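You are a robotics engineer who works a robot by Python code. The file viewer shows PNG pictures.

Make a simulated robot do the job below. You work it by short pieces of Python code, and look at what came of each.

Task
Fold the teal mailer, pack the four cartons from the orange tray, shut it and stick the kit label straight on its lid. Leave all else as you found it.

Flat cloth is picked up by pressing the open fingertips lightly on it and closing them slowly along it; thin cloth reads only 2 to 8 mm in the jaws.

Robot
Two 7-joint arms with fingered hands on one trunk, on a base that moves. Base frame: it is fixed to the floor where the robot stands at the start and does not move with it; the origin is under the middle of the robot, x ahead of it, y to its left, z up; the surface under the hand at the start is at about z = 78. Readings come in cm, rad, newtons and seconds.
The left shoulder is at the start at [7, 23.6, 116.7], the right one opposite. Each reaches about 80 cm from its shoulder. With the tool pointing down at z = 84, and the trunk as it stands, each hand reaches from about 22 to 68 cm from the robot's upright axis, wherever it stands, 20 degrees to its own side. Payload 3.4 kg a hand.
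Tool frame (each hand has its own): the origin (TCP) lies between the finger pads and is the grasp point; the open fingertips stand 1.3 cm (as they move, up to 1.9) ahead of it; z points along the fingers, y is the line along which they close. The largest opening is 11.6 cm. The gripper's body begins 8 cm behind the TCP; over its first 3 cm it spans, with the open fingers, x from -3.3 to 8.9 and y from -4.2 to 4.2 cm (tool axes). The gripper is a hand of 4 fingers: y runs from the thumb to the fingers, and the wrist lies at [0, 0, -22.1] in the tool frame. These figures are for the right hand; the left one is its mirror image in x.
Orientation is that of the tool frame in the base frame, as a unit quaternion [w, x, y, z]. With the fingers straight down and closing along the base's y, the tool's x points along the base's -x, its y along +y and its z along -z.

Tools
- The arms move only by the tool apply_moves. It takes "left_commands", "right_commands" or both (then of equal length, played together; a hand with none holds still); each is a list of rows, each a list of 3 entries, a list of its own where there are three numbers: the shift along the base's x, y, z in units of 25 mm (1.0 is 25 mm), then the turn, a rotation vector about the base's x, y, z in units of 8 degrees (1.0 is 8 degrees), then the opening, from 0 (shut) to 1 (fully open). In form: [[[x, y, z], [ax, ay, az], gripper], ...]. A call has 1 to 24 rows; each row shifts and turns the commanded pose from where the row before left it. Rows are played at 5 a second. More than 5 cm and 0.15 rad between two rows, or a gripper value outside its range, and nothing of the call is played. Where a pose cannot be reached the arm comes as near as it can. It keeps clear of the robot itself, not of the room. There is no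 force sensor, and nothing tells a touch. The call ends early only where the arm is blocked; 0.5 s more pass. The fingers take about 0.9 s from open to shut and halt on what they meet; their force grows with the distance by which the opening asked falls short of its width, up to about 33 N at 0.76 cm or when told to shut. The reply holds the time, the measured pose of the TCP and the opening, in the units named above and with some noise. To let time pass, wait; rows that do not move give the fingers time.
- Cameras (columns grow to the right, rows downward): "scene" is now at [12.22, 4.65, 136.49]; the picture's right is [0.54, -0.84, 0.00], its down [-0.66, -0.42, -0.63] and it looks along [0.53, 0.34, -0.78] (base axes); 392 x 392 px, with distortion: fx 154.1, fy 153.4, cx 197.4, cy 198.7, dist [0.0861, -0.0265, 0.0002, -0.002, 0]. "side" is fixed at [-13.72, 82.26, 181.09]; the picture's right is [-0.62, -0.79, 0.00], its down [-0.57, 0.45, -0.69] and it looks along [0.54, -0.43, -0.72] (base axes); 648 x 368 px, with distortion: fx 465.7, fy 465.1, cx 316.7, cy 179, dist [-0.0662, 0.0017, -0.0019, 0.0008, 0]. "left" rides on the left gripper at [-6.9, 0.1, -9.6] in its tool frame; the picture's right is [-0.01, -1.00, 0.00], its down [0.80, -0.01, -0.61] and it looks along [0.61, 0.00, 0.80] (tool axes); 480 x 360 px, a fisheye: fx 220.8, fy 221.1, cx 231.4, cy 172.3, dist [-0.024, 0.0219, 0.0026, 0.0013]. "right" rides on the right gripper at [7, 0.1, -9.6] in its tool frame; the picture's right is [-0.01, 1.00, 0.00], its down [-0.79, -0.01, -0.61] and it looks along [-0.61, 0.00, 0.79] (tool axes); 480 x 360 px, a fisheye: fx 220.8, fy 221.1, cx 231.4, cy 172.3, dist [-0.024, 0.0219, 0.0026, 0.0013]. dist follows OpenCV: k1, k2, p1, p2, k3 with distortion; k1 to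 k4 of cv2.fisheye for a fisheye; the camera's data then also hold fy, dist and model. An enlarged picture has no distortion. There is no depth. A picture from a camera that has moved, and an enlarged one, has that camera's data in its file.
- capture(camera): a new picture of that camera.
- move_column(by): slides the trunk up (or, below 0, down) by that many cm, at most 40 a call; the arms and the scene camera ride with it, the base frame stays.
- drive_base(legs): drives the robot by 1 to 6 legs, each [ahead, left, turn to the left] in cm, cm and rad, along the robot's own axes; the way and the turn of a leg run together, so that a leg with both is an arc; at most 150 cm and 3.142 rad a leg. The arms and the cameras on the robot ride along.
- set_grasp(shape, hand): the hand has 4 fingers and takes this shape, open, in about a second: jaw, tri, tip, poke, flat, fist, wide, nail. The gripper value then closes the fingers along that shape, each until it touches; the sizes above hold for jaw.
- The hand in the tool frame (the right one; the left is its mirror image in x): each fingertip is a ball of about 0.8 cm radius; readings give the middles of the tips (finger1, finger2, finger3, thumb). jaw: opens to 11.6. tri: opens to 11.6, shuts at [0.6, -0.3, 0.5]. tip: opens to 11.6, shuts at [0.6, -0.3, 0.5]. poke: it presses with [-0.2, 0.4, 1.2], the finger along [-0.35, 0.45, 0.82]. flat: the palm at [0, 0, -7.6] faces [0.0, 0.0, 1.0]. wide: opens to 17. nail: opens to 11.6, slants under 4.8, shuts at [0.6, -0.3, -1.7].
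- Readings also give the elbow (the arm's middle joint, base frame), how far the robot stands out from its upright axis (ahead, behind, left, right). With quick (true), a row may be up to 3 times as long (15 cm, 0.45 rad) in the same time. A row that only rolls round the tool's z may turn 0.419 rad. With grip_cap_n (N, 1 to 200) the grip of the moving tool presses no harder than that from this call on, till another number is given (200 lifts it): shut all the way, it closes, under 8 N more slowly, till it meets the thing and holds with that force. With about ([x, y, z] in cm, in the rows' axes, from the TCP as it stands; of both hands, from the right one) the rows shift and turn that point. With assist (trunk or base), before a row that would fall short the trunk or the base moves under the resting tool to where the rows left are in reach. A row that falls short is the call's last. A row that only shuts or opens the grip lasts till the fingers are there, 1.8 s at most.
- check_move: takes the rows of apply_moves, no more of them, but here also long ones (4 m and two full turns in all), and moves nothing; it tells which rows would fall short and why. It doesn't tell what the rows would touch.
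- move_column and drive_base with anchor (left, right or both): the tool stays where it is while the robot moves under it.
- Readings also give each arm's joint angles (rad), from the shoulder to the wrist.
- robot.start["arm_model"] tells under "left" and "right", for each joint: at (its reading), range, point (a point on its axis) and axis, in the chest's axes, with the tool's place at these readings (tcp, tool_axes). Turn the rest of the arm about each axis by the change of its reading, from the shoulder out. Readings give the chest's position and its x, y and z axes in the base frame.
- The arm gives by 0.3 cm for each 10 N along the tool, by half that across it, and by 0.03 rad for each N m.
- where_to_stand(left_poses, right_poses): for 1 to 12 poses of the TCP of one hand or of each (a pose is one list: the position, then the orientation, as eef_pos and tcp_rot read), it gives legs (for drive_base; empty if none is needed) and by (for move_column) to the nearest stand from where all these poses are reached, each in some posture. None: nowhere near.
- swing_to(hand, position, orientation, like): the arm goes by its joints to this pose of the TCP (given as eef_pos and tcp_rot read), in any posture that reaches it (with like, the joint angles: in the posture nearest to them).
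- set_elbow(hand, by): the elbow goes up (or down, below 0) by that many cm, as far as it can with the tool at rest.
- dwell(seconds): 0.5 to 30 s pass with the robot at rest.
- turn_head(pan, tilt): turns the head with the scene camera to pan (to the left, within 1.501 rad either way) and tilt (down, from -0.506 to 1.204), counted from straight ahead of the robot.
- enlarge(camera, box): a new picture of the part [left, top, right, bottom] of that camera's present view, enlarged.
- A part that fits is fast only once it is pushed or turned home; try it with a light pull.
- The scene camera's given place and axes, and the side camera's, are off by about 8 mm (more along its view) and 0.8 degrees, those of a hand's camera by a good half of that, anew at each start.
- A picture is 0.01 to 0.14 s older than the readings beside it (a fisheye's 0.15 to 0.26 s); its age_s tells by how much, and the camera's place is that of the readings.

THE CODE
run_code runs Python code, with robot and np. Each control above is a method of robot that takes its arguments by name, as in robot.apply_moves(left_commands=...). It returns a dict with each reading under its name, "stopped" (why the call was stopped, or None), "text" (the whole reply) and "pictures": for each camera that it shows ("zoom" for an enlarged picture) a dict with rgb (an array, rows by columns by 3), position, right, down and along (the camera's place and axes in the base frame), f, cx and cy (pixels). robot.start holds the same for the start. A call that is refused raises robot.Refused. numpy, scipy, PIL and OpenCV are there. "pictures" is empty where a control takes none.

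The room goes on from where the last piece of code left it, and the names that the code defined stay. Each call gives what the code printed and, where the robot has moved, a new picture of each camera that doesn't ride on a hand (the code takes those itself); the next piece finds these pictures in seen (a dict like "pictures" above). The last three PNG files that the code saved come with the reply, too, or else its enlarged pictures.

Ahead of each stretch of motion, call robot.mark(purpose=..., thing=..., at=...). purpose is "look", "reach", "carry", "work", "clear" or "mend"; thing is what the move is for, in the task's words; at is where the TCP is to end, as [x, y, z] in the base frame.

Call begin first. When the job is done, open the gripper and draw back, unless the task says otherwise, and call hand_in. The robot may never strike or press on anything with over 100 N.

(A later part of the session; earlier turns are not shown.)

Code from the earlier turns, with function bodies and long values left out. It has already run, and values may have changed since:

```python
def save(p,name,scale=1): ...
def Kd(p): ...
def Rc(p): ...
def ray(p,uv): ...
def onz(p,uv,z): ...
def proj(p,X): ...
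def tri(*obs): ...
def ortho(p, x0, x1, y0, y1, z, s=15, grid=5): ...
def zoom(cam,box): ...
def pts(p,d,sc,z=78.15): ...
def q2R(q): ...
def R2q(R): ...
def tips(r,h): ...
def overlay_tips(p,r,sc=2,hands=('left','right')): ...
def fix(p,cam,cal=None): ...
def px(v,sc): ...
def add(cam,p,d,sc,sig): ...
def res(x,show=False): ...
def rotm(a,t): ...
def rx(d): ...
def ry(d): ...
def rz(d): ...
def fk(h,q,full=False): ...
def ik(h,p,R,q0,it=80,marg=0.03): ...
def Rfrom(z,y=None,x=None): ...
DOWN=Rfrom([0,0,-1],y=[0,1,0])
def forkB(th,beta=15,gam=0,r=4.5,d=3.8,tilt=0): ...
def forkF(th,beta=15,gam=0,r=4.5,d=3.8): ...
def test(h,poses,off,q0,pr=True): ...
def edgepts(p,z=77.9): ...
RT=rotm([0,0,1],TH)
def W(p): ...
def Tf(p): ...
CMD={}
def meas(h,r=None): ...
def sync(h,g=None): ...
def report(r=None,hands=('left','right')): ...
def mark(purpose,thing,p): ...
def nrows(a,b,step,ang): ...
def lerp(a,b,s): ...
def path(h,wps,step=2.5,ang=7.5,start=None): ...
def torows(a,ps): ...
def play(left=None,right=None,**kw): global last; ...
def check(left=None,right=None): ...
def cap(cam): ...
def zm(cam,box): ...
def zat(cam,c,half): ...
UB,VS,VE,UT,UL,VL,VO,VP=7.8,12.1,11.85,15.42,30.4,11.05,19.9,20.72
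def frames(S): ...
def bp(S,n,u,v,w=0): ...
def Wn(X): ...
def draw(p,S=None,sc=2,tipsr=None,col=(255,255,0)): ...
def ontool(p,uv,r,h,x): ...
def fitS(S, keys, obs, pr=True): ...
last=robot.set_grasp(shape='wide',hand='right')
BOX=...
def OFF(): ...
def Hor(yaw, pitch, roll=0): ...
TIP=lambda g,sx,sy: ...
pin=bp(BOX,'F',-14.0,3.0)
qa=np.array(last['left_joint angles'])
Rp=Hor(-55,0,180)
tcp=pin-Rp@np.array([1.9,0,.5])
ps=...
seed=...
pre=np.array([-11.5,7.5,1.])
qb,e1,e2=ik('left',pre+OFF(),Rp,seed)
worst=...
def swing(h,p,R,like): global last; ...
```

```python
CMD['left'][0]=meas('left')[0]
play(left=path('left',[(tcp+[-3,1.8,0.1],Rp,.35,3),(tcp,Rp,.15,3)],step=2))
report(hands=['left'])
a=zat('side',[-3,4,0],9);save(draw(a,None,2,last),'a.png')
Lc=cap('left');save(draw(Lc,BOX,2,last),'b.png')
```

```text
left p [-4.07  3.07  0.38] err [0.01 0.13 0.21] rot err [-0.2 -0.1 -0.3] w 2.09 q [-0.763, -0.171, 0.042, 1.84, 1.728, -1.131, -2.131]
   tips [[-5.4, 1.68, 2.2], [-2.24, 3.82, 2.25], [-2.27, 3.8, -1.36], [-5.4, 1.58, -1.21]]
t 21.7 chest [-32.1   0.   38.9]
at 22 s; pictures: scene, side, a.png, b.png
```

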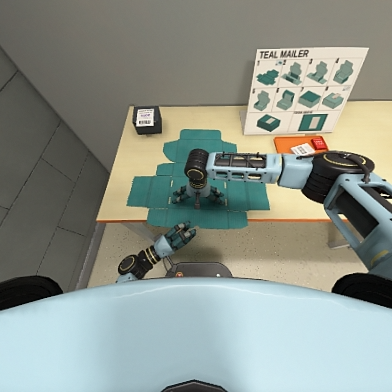

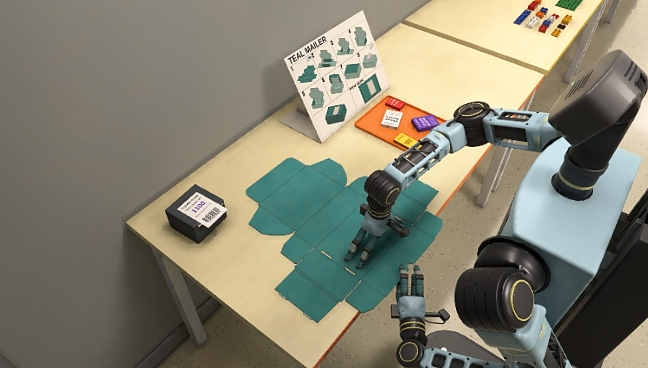

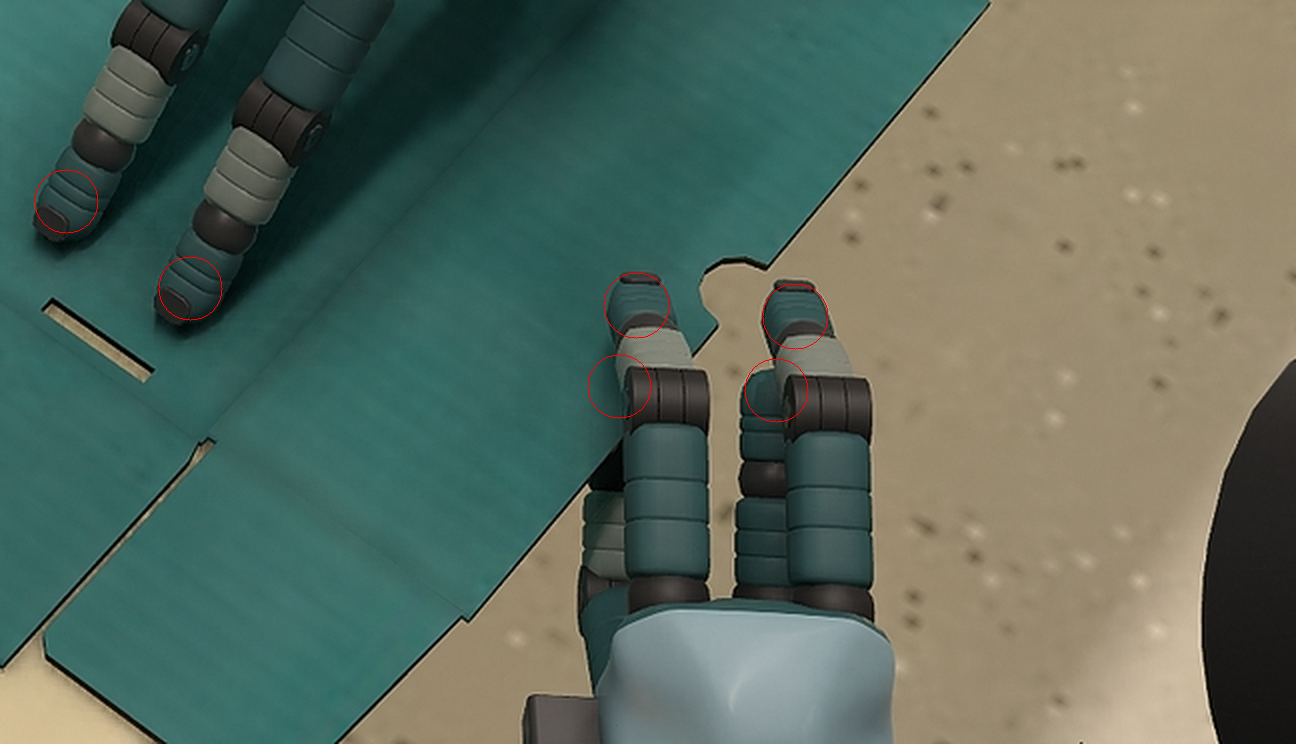

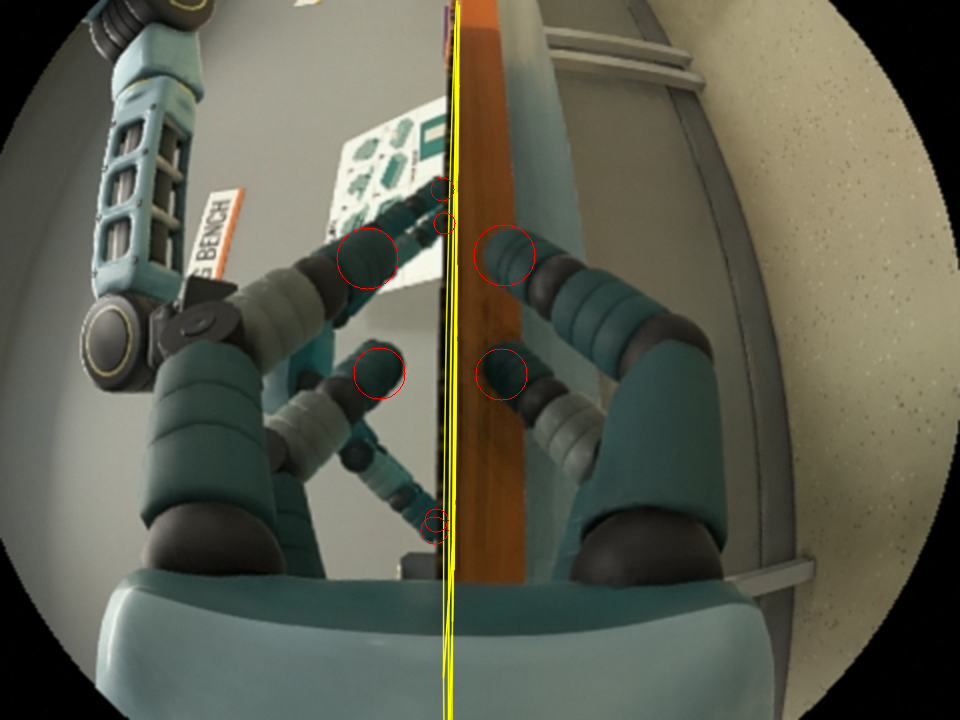

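```python
play(left=path('left',[(None,None,0.)]),grip_cap_n=15)
print(last['left_gripper_width'],last['left_fingertips'])
mark('work','teal mailer',tcp-[7.3,0,0])
pl=path('left',[(None,None,0.,2),(CMD['left'][0]-[7.3,0,0],None,0.)],step=1.1)
pr=path('right',[([8.3,-.3,1.2],None,1.,2),([4.3,-4,2.9],DOWN,1.,7)],step=2)
play(left=pl,right=pr)
report()
BOX.update(u=4.3,yaw=-.7)
a=zat('scene',[10,0,0],32);save(draw(a,BOX,2.5,last),'a.png')
```

```text
0.0 [[-1.87, 0.55, 0.44], [1.87, 0.7, 0.34], [1.89, -0.72, 0.34], [-1.84, -0.36, 0.37]]
left p [-11.37   3.04   0.26] err [0.01 0.09 0.09] rot err [-0.   0.1 -0.1] w 0.0 q [-0.972, -0.194, 0.051, 1.874, 1.796, -1.208, -2.306]
   tips [[-12.66, 1.61, 0.81], [-9.64, 3.83, 0.96], [-9.63, 3.84, -0.46], [-12.67, 1.68, -0.1]]
right p [ 4.24 -4.    2.86] err [-0.06  0.   -0.04] rot err [ 0.   0.  -0.4] w 16.99 q [1.183, 0.478, -1.628, 1.913, 1.166, -1.47, -0.101]
   tips [[2.38, 5.36, 4.16], [6.15, 5.48, 4.18], [6.05, -13.48, 4.15], [2.29, -13.48, 4.23]]
t 26.3 chest [-32.1   0.   39. ]
at 26 s; pictures: scene, side, a.png
```

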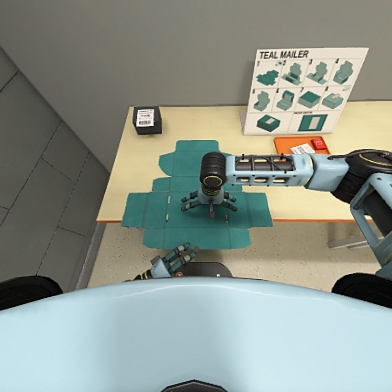

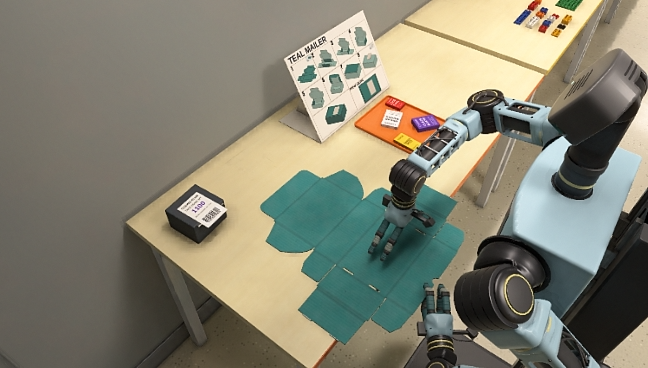

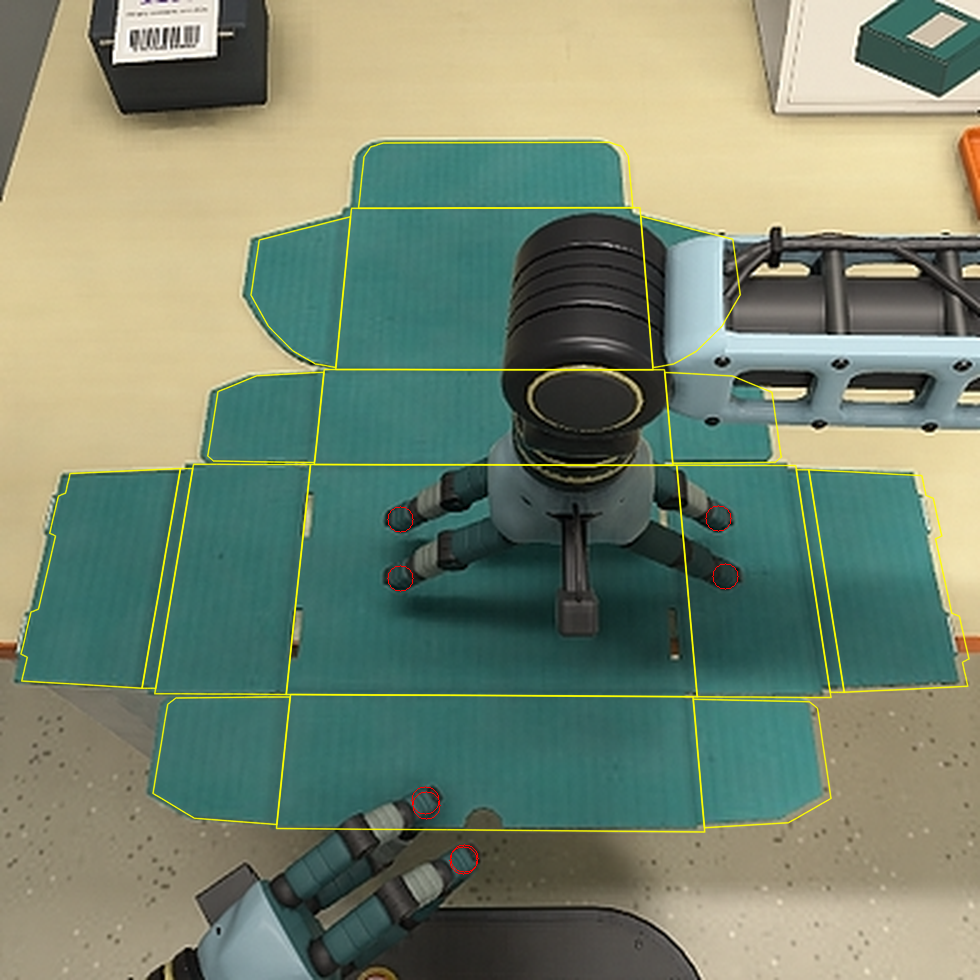

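```python
BOX=fitS(BOX,['u','v','yaw'],[(a,2.5,'iL',(-7.07,28),(15,682)),(a,2.5,'iL',(7.07,28),(63,473)),(a,2.5,'iR',(-7.07,-28),(959,683)),(a,2.5,'iR',(7.07,-28),(914,473)),(a,2.5,'lid',(30.4,11.05),(344,208))])
ph=bp(BOX,'base',.3,-4);Rh=rz(BOX['yaw'])@DOWN
mark('reach','teal mailer',[ph[0],ph[1],1.4])
last=robot.set_grasp(shape='jaw',hand='right')
play(right=path('right',[([ph[0],ph[1],1.3],Rh,1.,2)],step=1))
def atTip(pt,R,g,sx,sy): return [np.array(pt)-R@TIP(g,sx,sy),R,g]
def fpush(th,r=5.9,v=6.,g=.35,R=None,off=1.0):
    return atTip(bp({**BOX,'F':th},'F',-UB-r,v,-off),Rp if R is None else R,g,1,-1)
mark('work','teal mailer',fpush(115)[0])
pl=path('left',[(None,None,.1),fpush(-6,6.1,4)+[3]],step=1.5)+[fpush(t,5.9,4+min(1,t/60)*2) for t in np.linspace(4,115,14)]
check(left=pl)
play(left=pl); report()
a=zat('side',[0,4,3],16);save(draw(a,{**BOX,'F':115},2,last),'a.png')
b=zat('scene',[2,0,3],22);save(draw(b,{**BOX,'F':115},2.5,last),'b.png')
```

```text
{'u': 4.36, 'v': 0.48, 'yaw': -0.48} res 0.4
every row is in reach
left fingertips at the last pose, as now bent (base frame): [[22.3, 25.3, 87.4], [24.8, 28.1, 87.5], [24.8, 28.1, 86.1], [22.3, 25.3, 86.4]]
left p [-3.74  5.8   9.11] err [-0.1  -0.05  0.26] rot err [-0.1  0.1 -0.2] w 3.9 q [-0.899, -0.093, 0.054, 2.213, 1.698, -1.086, -1.866]
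   tips [[-4.98, 4.34, 11.88], [-1.92, 6.59, 11.89], [-1.93, 6.59, 6.9], [-5.01, 4.34, 6.34]]
right p [ 4.57 -3.43  1.52] err [-0.05  0.09  0.22] rot err [ 0.2 -0.3  0.1] w 11.61 q [1.166, 0.454, -1.637, 1.868, 1.145, -1.449, -0.108]
   tips [[2.8, 3.19, 1.03], [6.48, 3.27, 1.09], [6.39, -10.05, 0.99], [2.73, -10.09, 1.06]]
t 32.8 chest [-32.2  -0.   38.7]
at 33 s; pictures: scene, side, a.png, b.png
```

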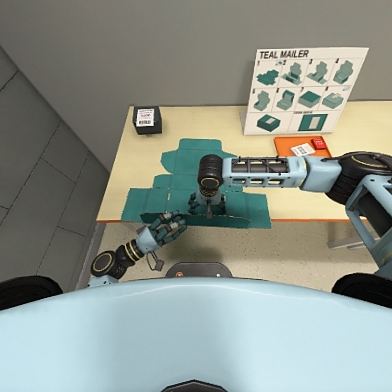

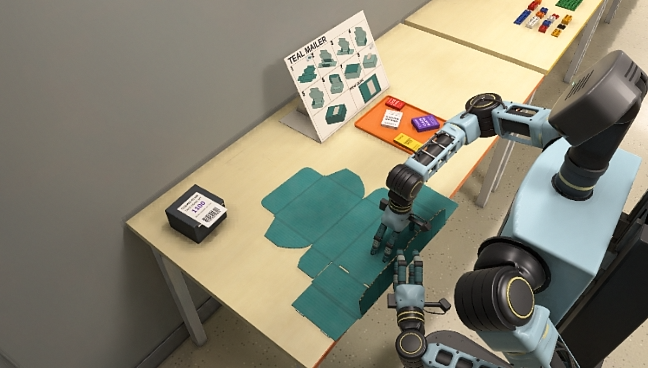

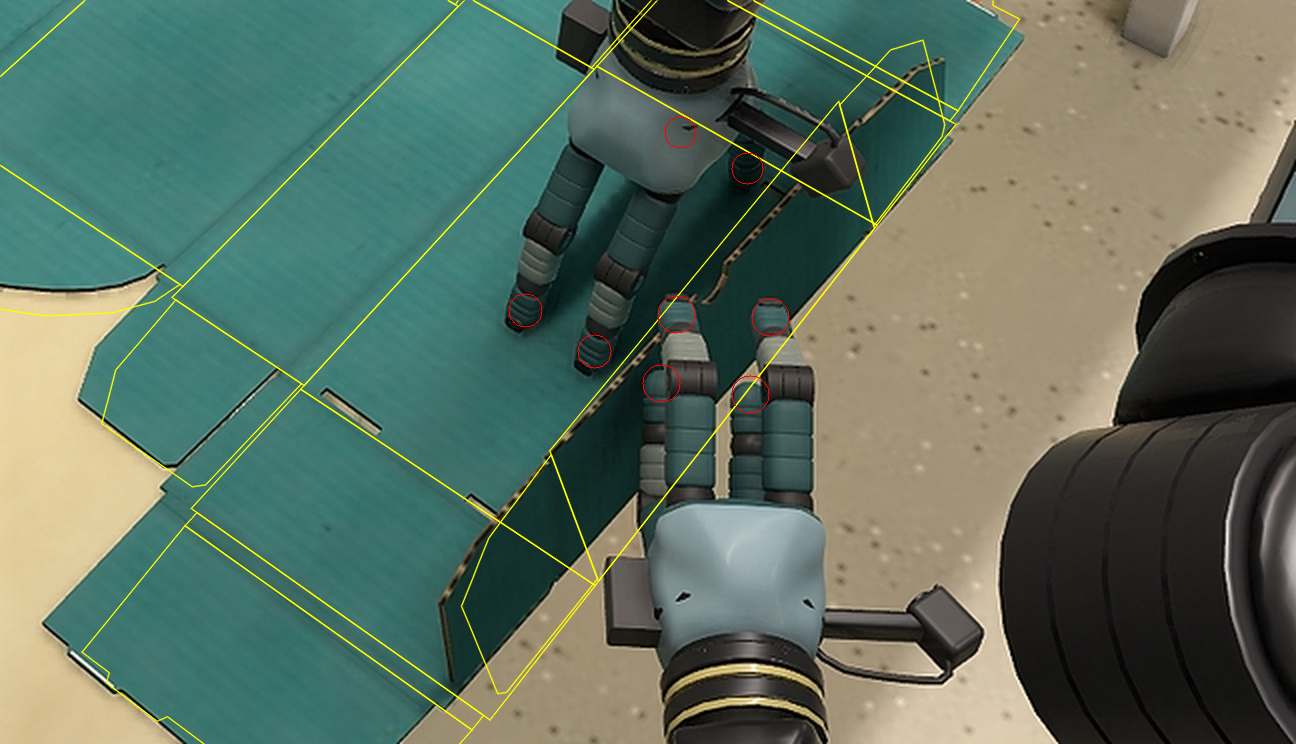

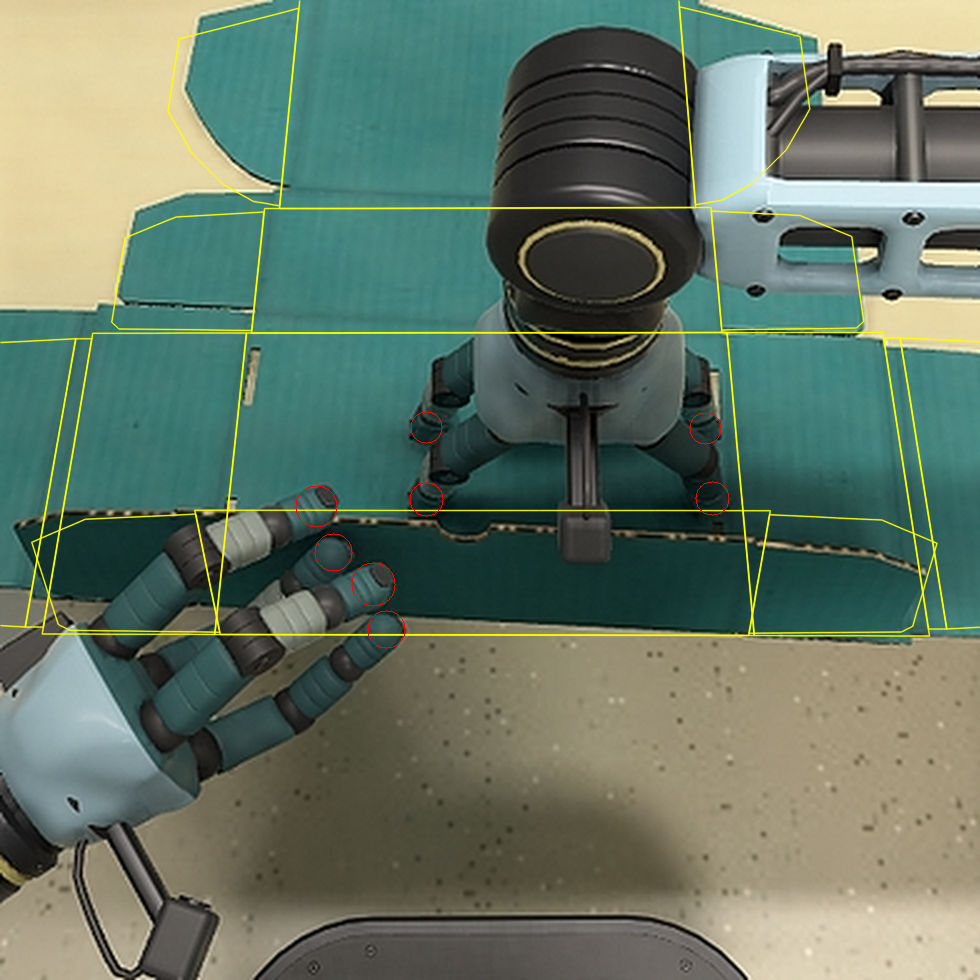

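```python
BOX=fitS({**BOX,'F':110},['u','v','yaw','F'],[(a,2,'iL',(7.07,28),(44,623)),(a,2,'oL',(7.8,19.9),(161,489)),(a,2,'lid',(15.6,11.05),(165,266)),(b,2.5,'oL',(7.8,19.9),(98,305)),(b,2.5,'lid',(15.6,11.05),(289,186)),(a,2,'iR',(-7.07,-28),(1024,36)),
 (b,2.5,'eFL',(-13.57,19.05),(15,524)),(b,2.5,'eFR',(-13.57,-19.05),(930,573)),(a,2,'eFL',(-13.57,19.05),(441,603)),(a,2,'eFR',(-13.57,-19.05),(944,58))])
mark('work','teal mailer',fpush(70)[0])
play(left=[fpush(t) for t in (102,92,82,72)]); report(hands=['left'])
a=zat('side',[0,4,3],16);save(draw(a,{**BOX,'F':80},2,last),'a.png')
b=zat('scene',[2,0,3],22);save(draw(b,{**BOX,'F':80},2.5,last),'b.png')
```

```text
{'u': 5.02, 'v': 0.85, 'yaw': -3.4, 'F': 103.44} res 1.3
left p [-7.14  6.9   8.46] err [-0.12  0.11  0.08] rot err [-0.1  0.2  0.1] w 4.14 q [-1.012, -0.101, 0.091, 2.222, 1.773, -1.138, -1.972]
   tips [[-8.37, 5.43, 11.24], [-5.31, 7.69, 11.23], [-5.31, 7.62, 5.34], [-8.4, 5.42, 5.7]]
t 34.4 chest [-32.2   0.   38.7]
at 34 s; pictures: scene, side, a.png, b.png
```

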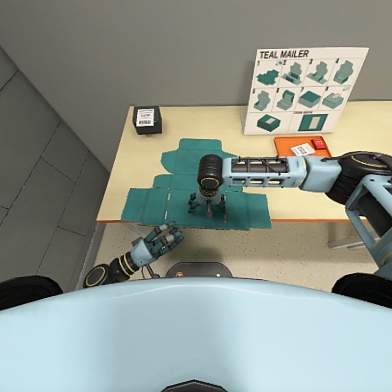

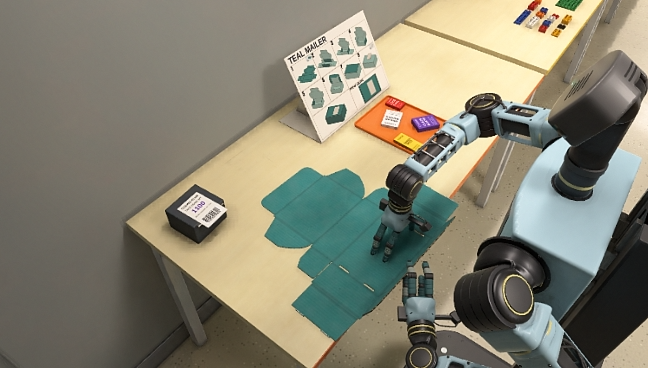

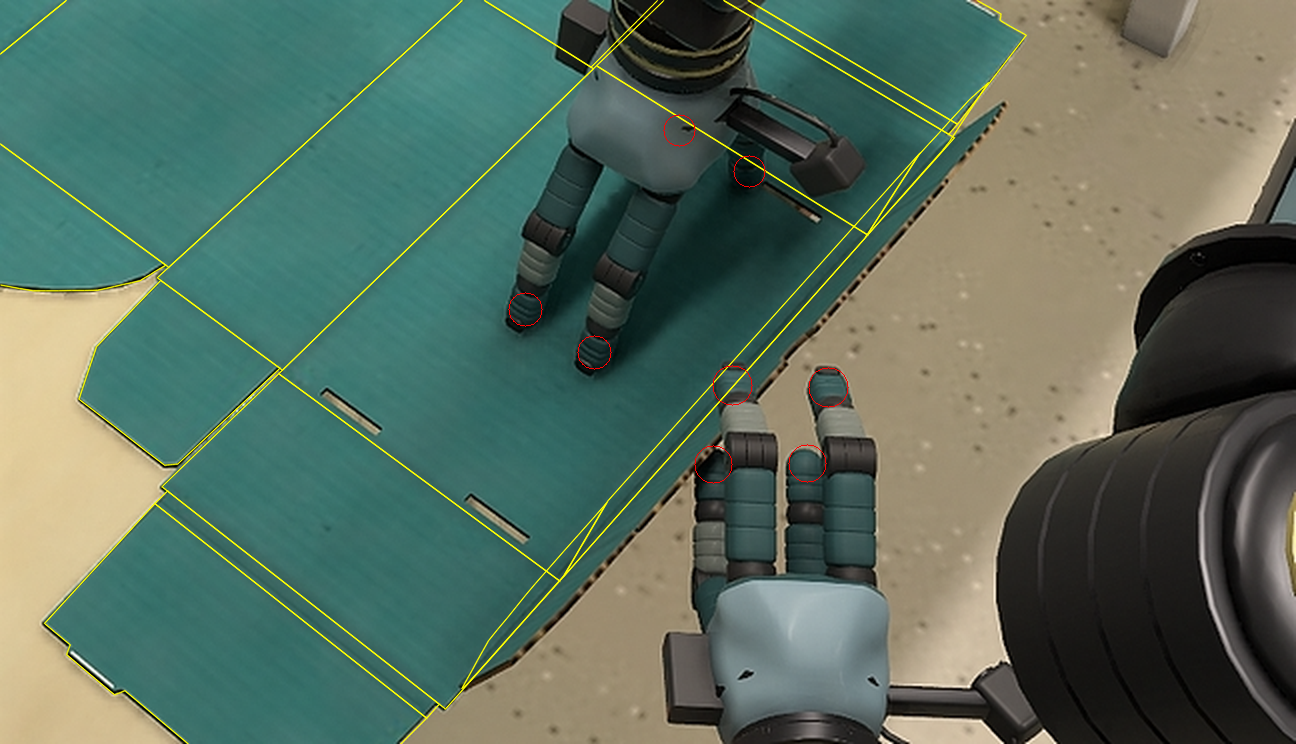

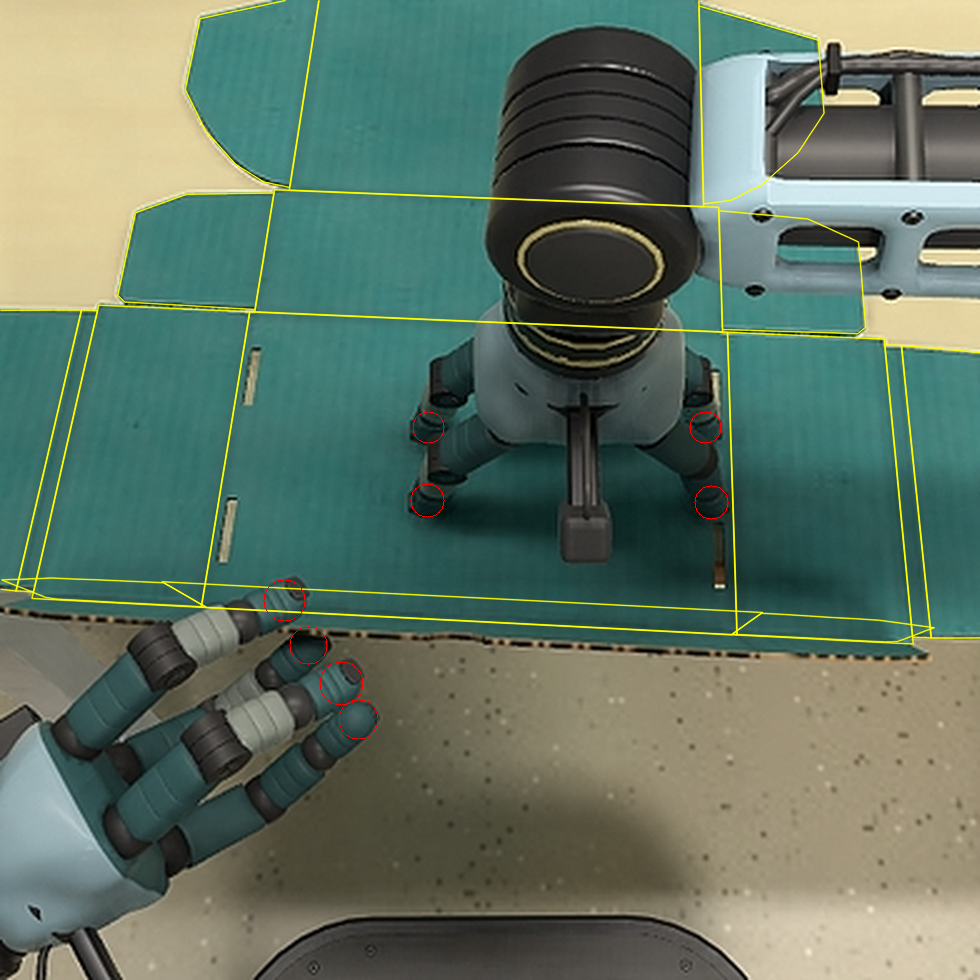

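```python
def angF(a,b,pa,pb,S):
    return fitS(S,['F'],[(b,2.5,'eFR',(-13.57,-19.05),pb),(a,2,'eFR',(-13.57,-19.05),pa)])
angF(a,b,(1004,103),(930,655),{**BOX,'F':70})
play(left=[fpush(t) for t in (62,52,42)]); report(hands=['left'])
a=zat('side',[0,4,3],16);save(draw(a,{**BOX,'F':55},2,last),'a.png')
b=zat('scene',[2,0,3],22);save(draw(b,{**BOX,'F':55},2.5,last),'b.png')
```

```text
{'F': 68.99} res 2.4
left p [-9.34  7.09  6.37] err [-0.04  0.17  0.09] rot err [-0.2  0.   0. ] w 4.05 q [-1.045, -0.115, 0.103, 2.147, 1.82, -1.182, -2.086]
   tips [[-10.58, 5.63, 9.15], [-7.52, 7.88, 9.15], [-7.53, 7.88, 3.6], [-10.59, 5.61, 3.61]]
t 35.5 chest [-32.2  -0.   38.7]
at 35 s; pictures: scene, side, a.png, b.png
```

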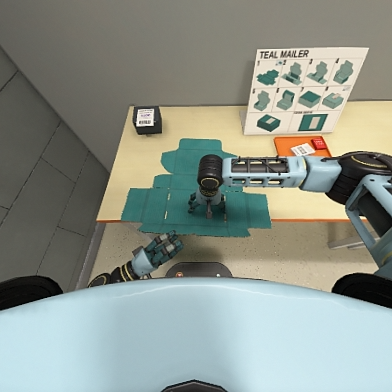

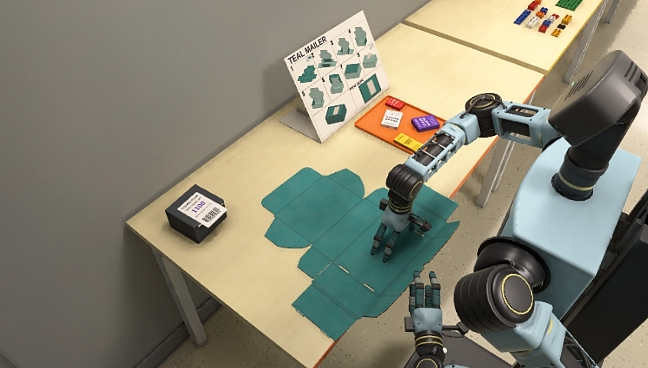

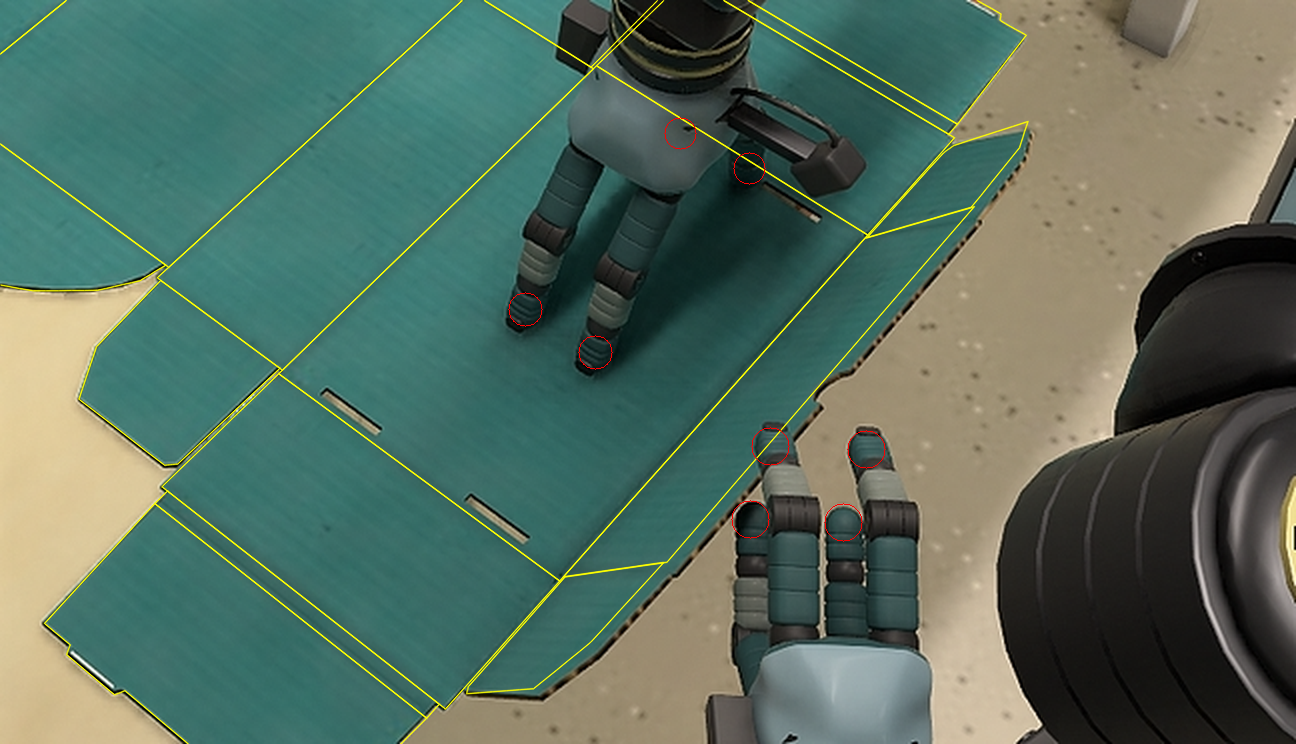

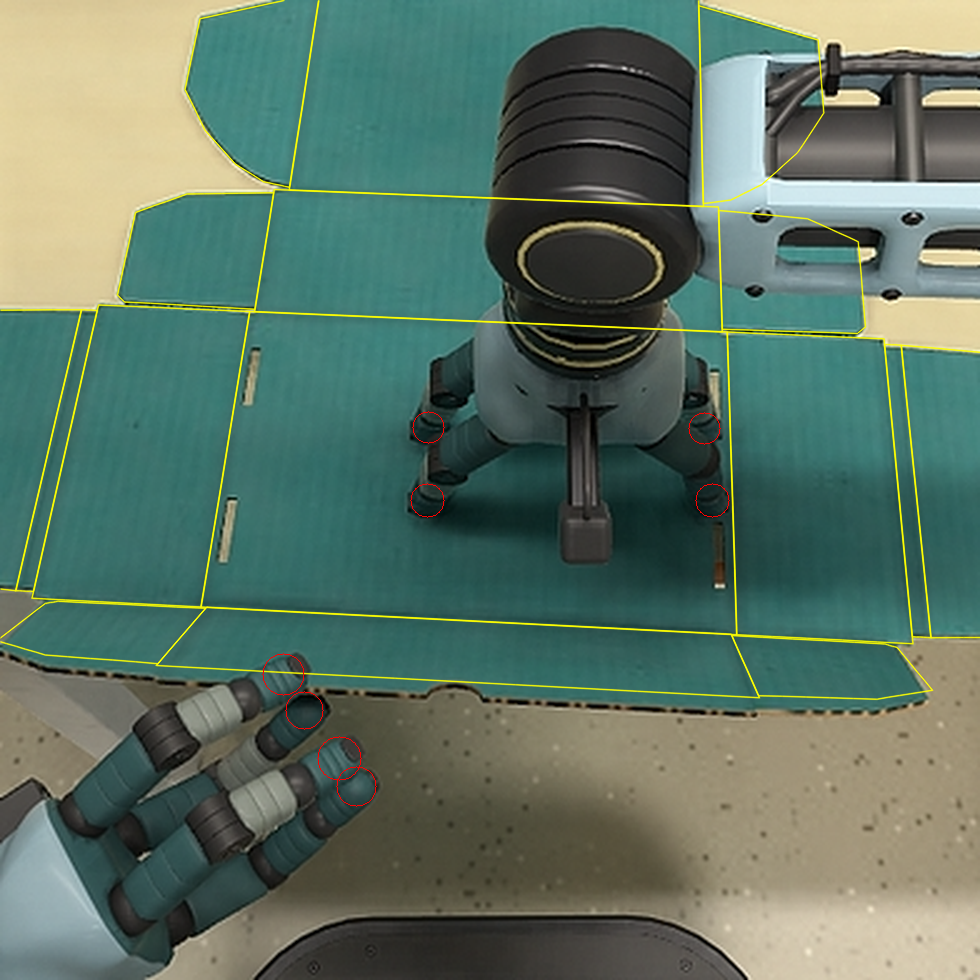

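```python
angF(a,b,(1031,131),(927,703),{**BOX,'F':50})
ph=bp(BOX,'base',3.8,-2.5);Rh=rz(BOX['yaw'])@DOWN
mark('work','teal mailer',[ph[0],ph[1],1.3])
pr=path('right',[(CMD['right'][0]+[.3,0,1.0],None,1.),([ph[0],ph[1],2.3],Rh,1.),([ph[0],ph[1],1.0],Rh,1.,2)],step=2)
def fp2(th):
    s=np.clip((th-70)/80,0,1); R=Hor(-55,48*s,180); g=.35-.27*np.clip((th-60)/50,0,1)
    return fpush(th,5.9,6+2.5*np.clip((th-42)/40,0,1),g,R,1.1)
pl=[fp2(t) for t in np.linspace(46,160,19)]
check(left=pl)
play(right=pr); play(left=pl); report()
a=zat('side',[0,4,3],16);save(draw(a,{**BOX,'F':160},2,last),'a.png')
b=zat('scene',[2,0,3],22);save(draw(b,{**BOX,'F':160},2.5,last),'b.png')
```

```text
{'F': 49.54} res 1.6
every row is in reach
left fingertips at the last pose, as now bent (base frame): [[28.6, 27.2, 84.0], [31.1, 30.1, 84.0], [27.9, 32.9, 80.4], [25.4, 30.0, 80.3]]
left p [1.25 8.23 5.18] err [-0.43  0.32  0.66] rot err [ 0.3 -0.3  0.4] w 1.09 q [-0.522, 0.054, -0.155, 2.454, 0.473, -1.396, -0.757]
   tips [[0.34, 6.11, 5.62], [3.43, 8.35, 5.71], [2.58, 9.66, 4.54], [-0.65, 7.72, 3.99]]
right p [ 8.66 -2.03  1.5 ] err [-0.01 -0.16  0.5 ] rot err [ 0.3 -0.6 -0.3] w 11.5 q [1.173, 0.361, -1.599, 1.67, 1.173, -1.44, -0.164]
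   tips [[7.28, 4.69, 1.0], [11.02, 4.47, 1.05], [10.15, -8.75, 1.13], [6.32, -8.49, 1.01]]
t 41.6 chest [-32.6   0.1  38.8]
at 42 s; pictures: scene, side, a.png, b.png
```

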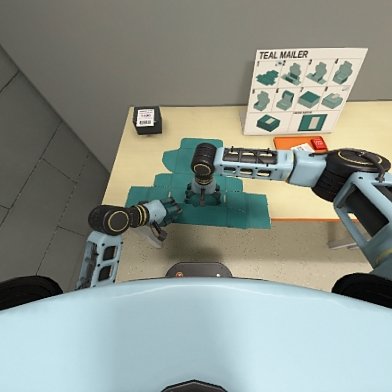

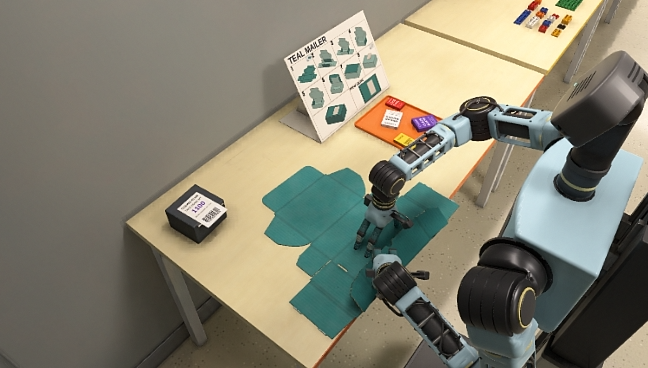

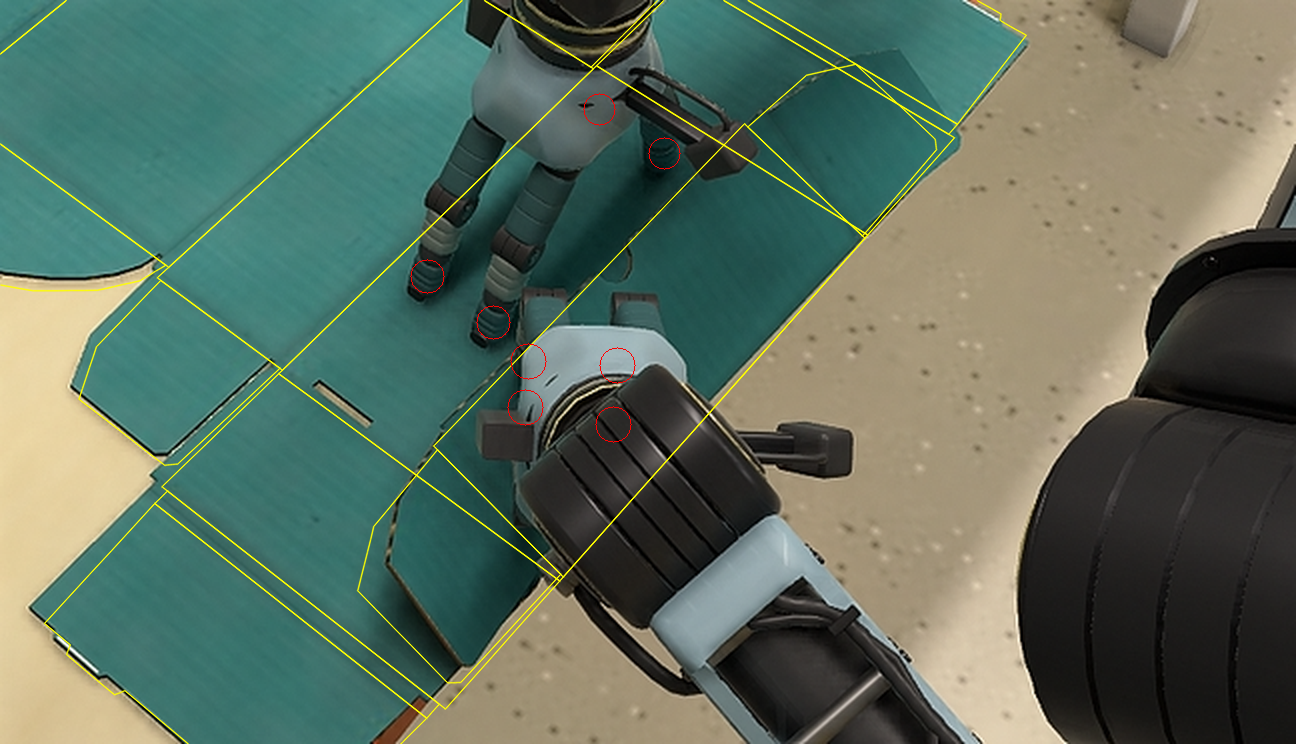

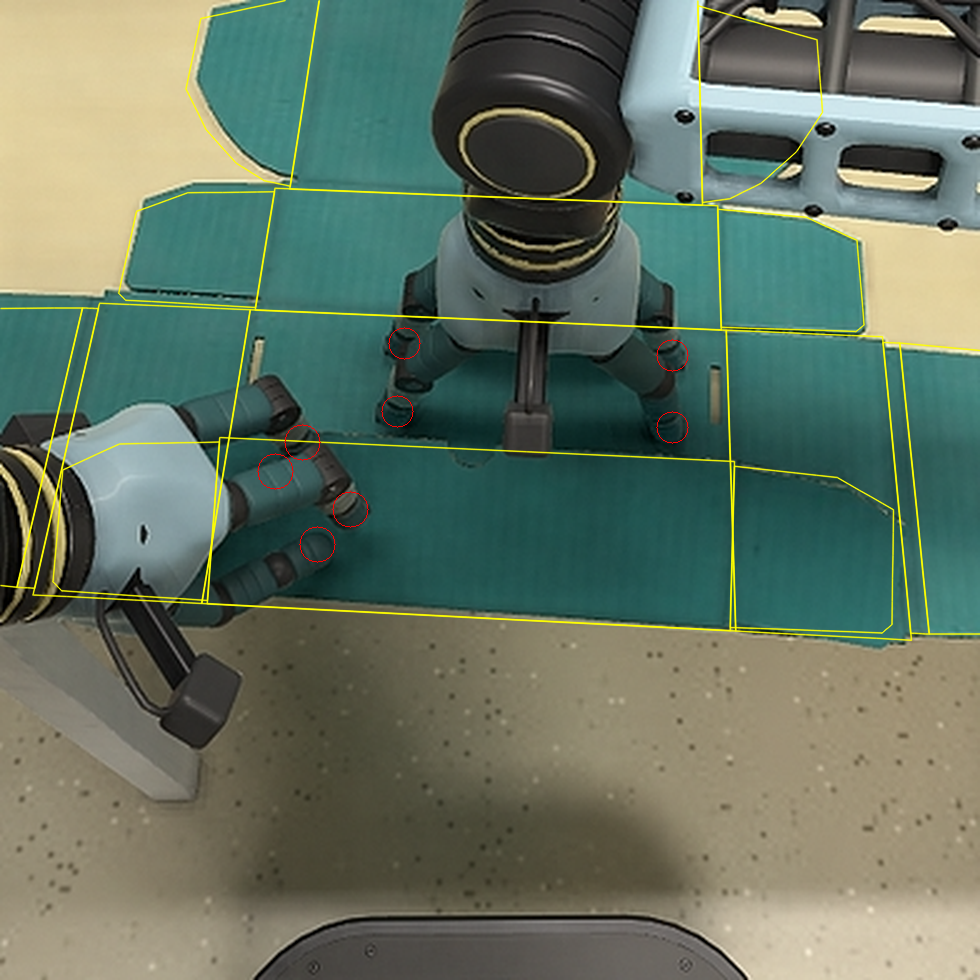

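```python
BOX=fitS({**BOX,'F':150},['u','v','yaw','F'],[(a,2,'iL',(7.07,28),(30,608)),(a,2,'oL',(7.8,19.9),(150,476)),(a,2,'lid',(15.6,11.05),(160,258)),(b,2.5,'oL',(7.8,19.9),(106,291)),(b,2.5,'lid',(15.6,11.05),(297,178)),(a,2,'iR',(-7.07,-28),(1028,41)),
 (a,2,'F',(-15.42,11.85),(441,428)),(b,2.5,'F',(-15.42,-11.85),(737,464))])
c=zat('side',[-1,-15,2],7);save(c,'c.png',2)
mark('clear','teal mailer',fp2(70)[0])
play(left=[fp2(t) for t in np.linspace(148,72,9)]); report(hands=['left'])
a=zat('side',[0,4,3],16);save(draw(a,{**BOX,'F':90},2,last),'a.png')
b=zat('scene',[2,0,3],22);save(draw(b,{**BOX,'F':90},2.5,last),'b.png')
```

```text
{'u': 5.33, 'v': 0.93, 'yaw': -4.66, 'F': 144.54} res 1.5
left p [-6.65  9.17  8.01] err [-0.17  0.24  0.02] rot err [-0.1  0.1 -0. ] w 3.38 q [-0.991, -0.023, 0.134, 2.211, 1.831, -1.114, -1.946]
   tips [[-7.9, 7.62, 10.5], [-4.81, 9.86, 10.55], [-4.85, 9.9, 5.53], [-8.09, 7.79, 5.47]]
t 44.0 chest [-32.1   0.1  38.8]
at 44 s; pictures: scene, side, c.png, a.png, b.png
```

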